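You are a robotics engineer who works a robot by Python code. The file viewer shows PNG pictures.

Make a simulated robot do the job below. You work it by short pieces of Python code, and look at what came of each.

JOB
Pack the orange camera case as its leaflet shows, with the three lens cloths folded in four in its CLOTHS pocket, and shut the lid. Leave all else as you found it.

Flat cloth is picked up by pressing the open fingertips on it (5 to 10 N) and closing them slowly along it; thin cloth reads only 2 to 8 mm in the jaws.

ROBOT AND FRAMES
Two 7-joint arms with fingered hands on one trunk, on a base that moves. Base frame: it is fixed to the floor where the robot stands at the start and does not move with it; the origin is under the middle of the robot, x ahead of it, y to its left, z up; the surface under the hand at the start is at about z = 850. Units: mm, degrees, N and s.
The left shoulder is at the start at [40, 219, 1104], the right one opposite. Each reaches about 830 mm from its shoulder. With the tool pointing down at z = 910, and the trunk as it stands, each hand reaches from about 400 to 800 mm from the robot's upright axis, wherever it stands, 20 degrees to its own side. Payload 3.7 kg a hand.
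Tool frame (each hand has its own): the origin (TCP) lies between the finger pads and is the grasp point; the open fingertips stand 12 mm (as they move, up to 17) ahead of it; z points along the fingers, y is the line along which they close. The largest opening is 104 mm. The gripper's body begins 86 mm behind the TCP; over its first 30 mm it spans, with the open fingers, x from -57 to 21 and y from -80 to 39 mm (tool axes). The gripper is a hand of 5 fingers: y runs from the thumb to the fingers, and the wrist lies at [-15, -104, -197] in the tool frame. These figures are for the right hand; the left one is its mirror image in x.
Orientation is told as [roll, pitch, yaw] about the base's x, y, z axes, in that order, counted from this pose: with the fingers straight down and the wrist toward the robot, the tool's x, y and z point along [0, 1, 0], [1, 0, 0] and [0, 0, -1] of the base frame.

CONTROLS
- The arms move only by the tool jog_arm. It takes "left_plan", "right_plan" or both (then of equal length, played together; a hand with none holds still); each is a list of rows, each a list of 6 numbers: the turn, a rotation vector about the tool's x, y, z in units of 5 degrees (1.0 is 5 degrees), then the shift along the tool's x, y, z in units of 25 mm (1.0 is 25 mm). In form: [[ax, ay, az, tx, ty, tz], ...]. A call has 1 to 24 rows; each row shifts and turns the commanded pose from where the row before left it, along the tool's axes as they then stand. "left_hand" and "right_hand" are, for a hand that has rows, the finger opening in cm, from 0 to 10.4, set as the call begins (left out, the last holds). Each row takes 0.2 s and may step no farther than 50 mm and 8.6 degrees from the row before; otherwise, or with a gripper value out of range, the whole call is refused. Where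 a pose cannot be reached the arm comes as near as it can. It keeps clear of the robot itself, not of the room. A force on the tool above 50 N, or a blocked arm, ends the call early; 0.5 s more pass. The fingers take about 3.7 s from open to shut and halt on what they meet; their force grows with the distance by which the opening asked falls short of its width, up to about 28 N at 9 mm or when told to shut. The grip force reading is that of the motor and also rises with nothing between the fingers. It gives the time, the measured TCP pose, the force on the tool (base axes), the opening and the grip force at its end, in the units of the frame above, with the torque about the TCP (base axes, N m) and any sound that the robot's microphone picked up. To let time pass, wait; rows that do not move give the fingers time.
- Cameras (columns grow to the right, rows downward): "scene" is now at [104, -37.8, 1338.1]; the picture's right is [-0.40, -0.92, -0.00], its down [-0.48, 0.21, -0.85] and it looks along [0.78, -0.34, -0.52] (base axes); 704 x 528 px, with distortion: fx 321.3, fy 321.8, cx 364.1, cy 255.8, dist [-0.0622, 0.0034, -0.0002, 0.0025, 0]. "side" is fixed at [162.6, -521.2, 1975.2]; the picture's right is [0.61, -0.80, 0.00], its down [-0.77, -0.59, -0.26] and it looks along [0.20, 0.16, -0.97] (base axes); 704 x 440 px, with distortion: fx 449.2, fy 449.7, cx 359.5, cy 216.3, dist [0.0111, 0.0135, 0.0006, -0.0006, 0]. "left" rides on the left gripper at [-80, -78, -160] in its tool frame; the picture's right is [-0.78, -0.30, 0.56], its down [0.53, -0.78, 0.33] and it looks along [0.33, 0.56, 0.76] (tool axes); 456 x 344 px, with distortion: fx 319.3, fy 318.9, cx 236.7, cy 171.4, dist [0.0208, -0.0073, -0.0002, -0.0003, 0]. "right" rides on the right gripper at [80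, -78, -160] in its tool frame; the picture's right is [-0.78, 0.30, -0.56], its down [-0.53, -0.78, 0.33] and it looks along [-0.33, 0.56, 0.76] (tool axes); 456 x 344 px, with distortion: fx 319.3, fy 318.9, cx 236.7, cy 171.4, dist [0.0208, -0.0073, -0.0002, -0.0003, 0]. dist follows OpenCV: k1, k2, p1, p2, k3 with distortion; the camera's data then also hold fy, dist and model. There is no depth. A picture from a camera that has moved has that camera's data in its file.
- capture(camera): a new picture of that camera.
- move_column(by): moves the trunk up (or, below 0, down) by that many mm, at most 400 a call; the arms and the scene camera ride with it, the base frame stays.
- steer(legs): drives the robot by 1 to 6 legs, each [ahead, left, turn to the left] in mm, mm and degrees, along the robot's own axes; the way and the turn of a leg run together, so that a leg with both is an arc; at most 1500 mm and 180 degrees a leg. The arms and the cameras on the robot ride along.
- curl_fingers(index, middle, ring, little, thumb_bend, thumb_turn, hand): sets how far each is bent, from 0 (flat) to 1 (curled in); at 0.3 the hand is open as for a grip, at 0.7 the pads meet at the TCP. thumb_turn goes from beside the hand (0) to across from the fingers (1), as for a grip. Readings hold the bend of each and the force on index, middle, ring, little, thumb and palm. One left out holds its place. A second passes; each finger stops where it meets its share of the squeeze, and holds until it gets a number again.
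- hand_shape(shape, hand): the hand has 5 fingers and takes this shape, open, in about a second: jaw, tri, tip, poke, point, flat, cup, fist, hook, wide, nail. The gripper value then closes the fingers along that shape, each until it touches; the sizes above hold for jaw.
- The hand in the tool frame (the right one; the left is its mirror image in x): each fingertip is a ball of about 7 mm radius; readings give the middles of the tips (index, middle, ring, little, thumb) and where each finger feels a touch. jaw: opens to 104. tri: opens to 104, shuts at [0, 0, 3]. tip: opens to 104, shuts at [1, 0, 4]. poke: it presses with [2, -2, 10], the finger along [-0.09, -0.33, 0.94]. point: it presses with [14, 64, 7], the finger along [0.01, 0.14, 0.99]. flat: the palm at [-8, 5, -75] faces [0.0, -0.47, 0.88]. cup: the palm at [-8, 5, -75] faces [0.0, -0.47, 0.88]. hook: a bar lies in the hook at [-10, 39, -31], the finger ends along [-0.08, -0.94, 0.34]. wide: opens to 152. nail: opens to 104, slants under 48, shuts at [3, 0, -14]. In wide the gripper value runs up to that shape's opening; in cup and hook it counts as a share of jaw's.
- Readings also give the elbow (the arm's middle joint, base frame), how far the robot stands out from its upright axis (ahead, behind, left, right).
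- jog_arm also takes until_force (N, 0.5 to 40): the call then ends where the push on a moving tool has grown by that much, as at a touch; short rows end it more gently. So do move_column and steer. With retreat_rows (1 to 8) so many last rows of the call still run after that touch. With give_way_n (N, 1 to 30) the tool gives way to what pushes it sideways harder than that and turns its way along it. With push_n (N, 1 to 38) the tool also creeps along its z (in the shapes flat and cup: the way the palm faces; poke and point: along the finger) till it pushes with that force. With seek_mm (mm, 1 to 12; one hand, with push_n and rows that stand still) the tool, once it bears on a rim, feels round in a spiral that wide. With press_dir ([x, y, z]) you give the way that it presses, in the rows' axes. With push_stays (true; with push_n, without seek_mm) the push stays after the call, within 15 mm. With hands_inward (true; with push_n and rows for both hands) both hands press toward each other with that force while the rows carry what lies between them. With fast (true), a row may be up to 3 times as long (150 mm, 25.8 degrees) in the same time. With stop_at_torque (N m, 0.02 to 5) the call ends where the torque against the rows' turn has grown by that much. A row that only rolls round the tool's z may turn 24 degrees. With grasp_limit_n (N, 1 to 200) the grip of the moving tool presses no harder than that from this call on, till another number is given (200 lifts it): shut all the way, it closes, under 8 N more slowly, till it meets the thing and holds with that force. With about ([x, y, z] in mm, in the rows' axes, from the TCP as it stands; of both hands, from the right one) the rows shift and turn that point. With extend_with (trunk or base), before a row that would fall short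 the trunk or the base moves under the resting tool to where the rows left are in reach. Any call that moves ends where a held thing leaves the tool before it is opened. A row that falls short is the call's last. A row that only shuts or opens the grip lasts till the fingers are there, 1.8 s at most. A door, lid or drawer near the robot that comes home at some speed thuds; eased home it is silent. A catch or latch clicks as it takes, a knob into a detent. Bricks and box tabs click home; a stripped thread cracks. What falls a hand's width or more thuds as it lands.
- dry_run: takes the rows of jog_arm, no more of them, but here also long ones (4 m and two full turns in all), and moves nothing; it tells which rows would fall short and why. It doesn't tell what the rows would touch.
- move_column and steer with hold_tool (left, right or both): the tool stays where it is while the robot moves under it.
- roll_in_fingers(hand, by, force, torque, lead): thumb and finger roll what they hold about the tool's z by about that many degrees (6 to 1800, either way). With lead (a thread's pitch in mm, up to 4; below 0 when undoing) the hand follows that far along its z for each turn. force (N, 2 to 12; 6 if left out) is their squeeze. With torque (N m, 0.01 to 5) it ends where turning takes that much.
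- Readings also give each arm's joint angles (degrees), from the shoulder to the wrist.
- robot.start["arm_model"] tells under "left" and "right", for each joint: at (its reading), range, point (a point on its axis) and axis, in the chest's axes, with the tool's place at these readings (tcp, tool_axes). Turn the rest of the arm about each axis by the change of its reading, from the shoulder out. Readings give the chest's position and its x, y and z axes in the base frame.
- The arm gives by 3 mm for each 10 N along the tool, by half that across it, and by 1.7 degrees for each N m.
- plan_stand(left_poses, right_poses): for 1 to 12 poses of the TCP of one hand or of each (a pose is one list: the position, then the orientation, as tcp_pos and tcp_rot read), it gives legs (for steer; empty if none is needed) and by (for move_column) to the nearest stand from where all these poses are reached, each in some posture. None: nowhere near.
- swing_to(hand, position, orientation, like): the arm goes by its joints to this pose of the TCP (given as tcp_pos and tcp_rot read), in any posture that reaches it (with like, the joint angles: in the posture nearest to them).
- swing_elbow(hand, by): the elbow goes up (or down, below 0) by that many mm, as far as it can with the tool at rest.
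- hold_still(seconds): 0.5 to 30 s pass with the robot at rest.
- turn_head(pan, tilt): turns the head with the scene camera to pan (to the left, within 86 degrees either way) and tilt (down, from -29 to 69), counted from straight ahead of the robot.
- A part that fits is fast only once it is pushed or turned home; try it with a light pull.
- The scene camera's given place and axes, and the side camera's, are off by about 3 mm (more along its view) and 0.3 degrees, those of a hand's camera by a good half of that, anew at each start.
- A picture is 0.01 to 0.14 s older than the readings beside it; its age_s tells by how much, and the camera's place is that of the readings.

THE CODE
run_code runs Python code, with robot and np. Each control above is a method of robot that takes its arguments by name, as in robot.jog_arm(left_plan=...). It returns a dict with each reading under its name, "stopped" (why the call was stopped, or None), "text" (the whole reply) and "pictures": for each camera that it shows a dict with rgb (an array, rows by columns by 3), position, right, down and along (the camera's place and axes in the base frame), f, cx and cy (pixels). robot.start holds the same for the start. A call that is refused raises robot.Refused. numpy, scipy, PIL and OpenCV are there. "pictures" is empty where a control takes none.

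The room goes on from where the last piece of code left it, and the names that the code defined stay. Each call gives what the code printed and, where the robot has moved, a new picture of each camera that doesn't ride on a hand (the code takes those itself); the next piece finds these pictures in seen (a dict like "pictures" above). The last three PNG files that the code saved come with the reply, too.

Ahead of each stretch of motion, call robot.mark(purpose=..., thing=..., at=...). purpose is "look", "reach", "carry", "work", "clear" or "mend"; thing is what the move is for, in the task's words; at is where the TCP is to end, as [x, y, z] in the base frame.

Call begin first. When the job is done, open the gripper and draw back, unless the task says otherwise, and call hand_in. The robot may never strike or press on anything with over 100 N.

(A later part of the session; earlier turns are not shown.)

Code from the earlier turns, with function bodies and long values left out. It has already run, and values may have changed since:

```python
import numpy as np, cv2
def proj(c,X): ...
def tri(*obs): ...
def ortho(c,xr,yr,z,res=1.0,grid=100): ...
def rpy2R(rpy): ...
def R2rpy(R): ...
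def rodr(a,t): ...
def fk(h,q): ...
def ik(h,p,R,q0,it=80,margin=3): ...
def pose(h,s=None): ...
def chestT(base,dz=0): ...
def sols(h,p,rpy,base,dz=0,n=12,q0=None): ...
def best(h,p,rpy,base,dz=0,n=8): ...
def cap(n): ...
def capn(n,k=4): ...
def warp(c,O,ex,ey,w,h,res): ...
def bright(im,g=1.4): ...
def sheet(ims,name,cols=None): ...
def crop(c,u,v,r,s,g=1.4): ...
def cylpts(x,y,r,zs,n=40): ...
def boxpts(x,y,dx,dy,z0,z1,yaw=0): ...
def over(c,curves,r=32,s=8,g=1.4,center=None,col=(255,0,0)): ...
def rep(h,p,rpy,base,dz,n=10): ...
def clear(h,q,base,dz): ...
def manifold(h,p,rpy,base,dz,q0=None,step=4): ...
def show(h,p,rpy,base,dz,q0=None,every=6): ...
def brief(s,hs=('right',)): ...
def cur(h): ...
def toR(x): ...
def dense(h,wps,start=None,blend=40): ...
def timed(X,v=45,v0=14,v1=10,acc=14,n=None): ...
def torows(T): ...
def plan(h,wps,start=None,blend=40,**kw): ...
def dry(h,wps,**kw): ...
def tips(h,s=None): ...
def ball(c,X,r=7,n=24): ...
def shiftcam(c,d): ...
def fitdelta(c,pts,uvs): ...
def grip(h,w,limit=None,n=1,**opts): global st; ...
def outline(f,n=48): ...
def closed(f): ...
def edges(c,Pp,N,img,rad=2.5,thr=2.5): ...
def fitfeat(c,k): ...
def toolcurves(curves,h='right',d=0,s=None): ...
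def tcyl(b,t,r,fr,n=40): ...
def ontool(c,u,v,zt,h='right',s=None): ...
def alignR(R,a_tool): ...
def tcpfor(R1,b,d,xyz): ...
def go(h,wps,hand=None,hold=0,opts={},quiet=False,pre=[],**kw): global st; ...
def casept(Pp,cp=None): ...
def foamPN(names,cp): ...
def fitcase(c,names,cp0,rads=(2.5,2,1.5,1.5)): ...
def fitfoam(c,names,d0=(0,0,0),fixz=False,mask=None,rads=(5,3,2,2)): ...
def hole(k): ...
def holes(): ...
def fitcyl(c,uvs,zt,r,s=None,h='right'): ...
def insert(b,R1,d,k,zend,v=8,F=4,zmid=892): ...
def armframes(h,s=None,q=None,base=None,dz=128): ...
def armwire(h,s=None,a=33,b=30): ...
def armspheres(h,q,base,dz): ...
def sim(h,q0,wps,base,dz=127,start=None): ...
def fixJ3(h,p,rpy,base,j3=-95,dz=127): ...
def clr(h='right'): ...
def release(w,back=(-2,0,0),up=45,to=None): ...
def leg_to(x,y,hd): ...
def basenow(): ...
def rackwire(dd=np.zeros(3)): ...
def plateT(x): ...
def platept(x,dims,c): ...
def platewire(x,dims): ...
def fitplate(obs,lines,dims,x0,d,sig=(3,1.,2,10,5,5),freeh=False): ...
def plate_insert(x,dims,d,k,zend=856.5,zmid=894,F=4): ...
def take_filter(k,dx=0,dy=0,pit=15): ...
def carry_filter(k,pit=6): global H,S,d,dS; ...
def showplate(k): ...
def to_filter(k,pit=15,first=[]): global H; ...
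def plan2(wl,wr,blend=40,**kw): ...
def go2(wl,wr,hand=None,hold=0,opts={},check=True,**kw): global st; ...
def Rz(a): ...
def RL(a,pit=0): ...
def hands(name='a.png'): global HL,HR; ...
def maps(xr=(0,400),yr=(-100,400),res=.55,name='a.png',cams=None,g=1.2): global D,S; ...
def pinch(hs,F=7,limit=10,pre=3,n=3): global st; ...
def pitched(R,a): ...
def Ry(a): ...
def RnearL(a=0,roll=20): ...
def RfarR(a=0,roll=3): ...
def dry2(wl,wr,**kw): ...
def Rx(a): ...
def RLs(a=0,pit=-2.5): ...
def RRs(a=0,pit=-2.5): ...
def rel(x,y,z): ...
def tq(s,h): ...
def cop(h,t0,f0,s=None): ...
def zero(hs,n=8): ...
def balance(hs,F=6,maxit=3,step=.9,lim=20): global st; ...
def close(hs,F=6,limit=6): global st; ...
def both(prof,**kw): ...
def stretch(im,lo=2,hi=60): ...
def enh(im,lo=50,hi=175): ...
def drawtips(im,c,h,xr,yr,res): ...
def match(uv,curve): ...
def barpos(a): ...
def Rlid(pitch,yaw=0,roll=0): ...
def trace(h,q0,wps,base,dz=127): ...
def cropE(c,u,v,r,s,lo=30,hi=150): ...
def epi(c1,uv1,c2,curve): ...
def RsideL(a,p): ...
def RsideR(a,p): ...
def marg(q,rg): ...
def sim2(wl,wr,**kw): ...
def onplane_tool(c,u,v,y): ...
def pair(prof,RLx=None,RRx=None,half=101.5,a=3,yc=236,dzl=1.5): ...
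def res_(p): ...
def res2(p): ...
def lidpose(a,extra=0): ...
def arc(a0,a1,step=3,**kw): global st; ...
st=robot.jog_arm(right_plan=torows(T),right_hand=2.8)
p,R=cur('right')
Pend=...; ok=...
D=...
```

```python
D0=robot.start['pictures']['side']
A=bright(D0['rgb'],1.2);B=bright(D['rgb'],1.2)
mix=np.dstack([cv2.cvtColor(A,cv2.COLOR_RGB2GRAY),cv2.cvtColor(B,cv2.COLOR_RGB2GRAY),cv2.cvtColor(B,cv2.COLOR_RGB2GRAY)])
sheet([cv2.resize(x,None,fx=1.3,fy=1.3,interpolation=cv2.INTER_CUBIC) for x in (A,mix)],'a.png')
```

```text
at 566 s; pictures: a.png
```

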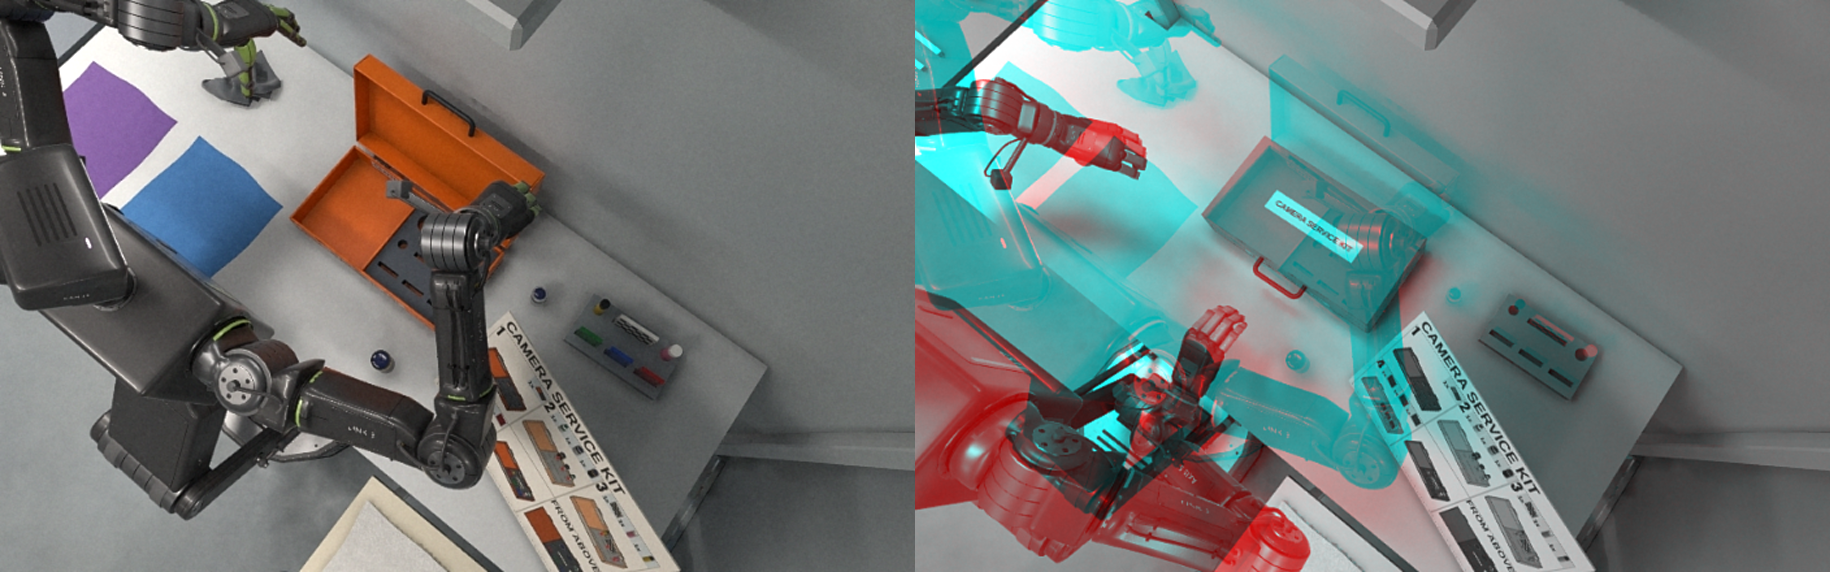

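Request:
hand_in()

```text
Handed in.
```

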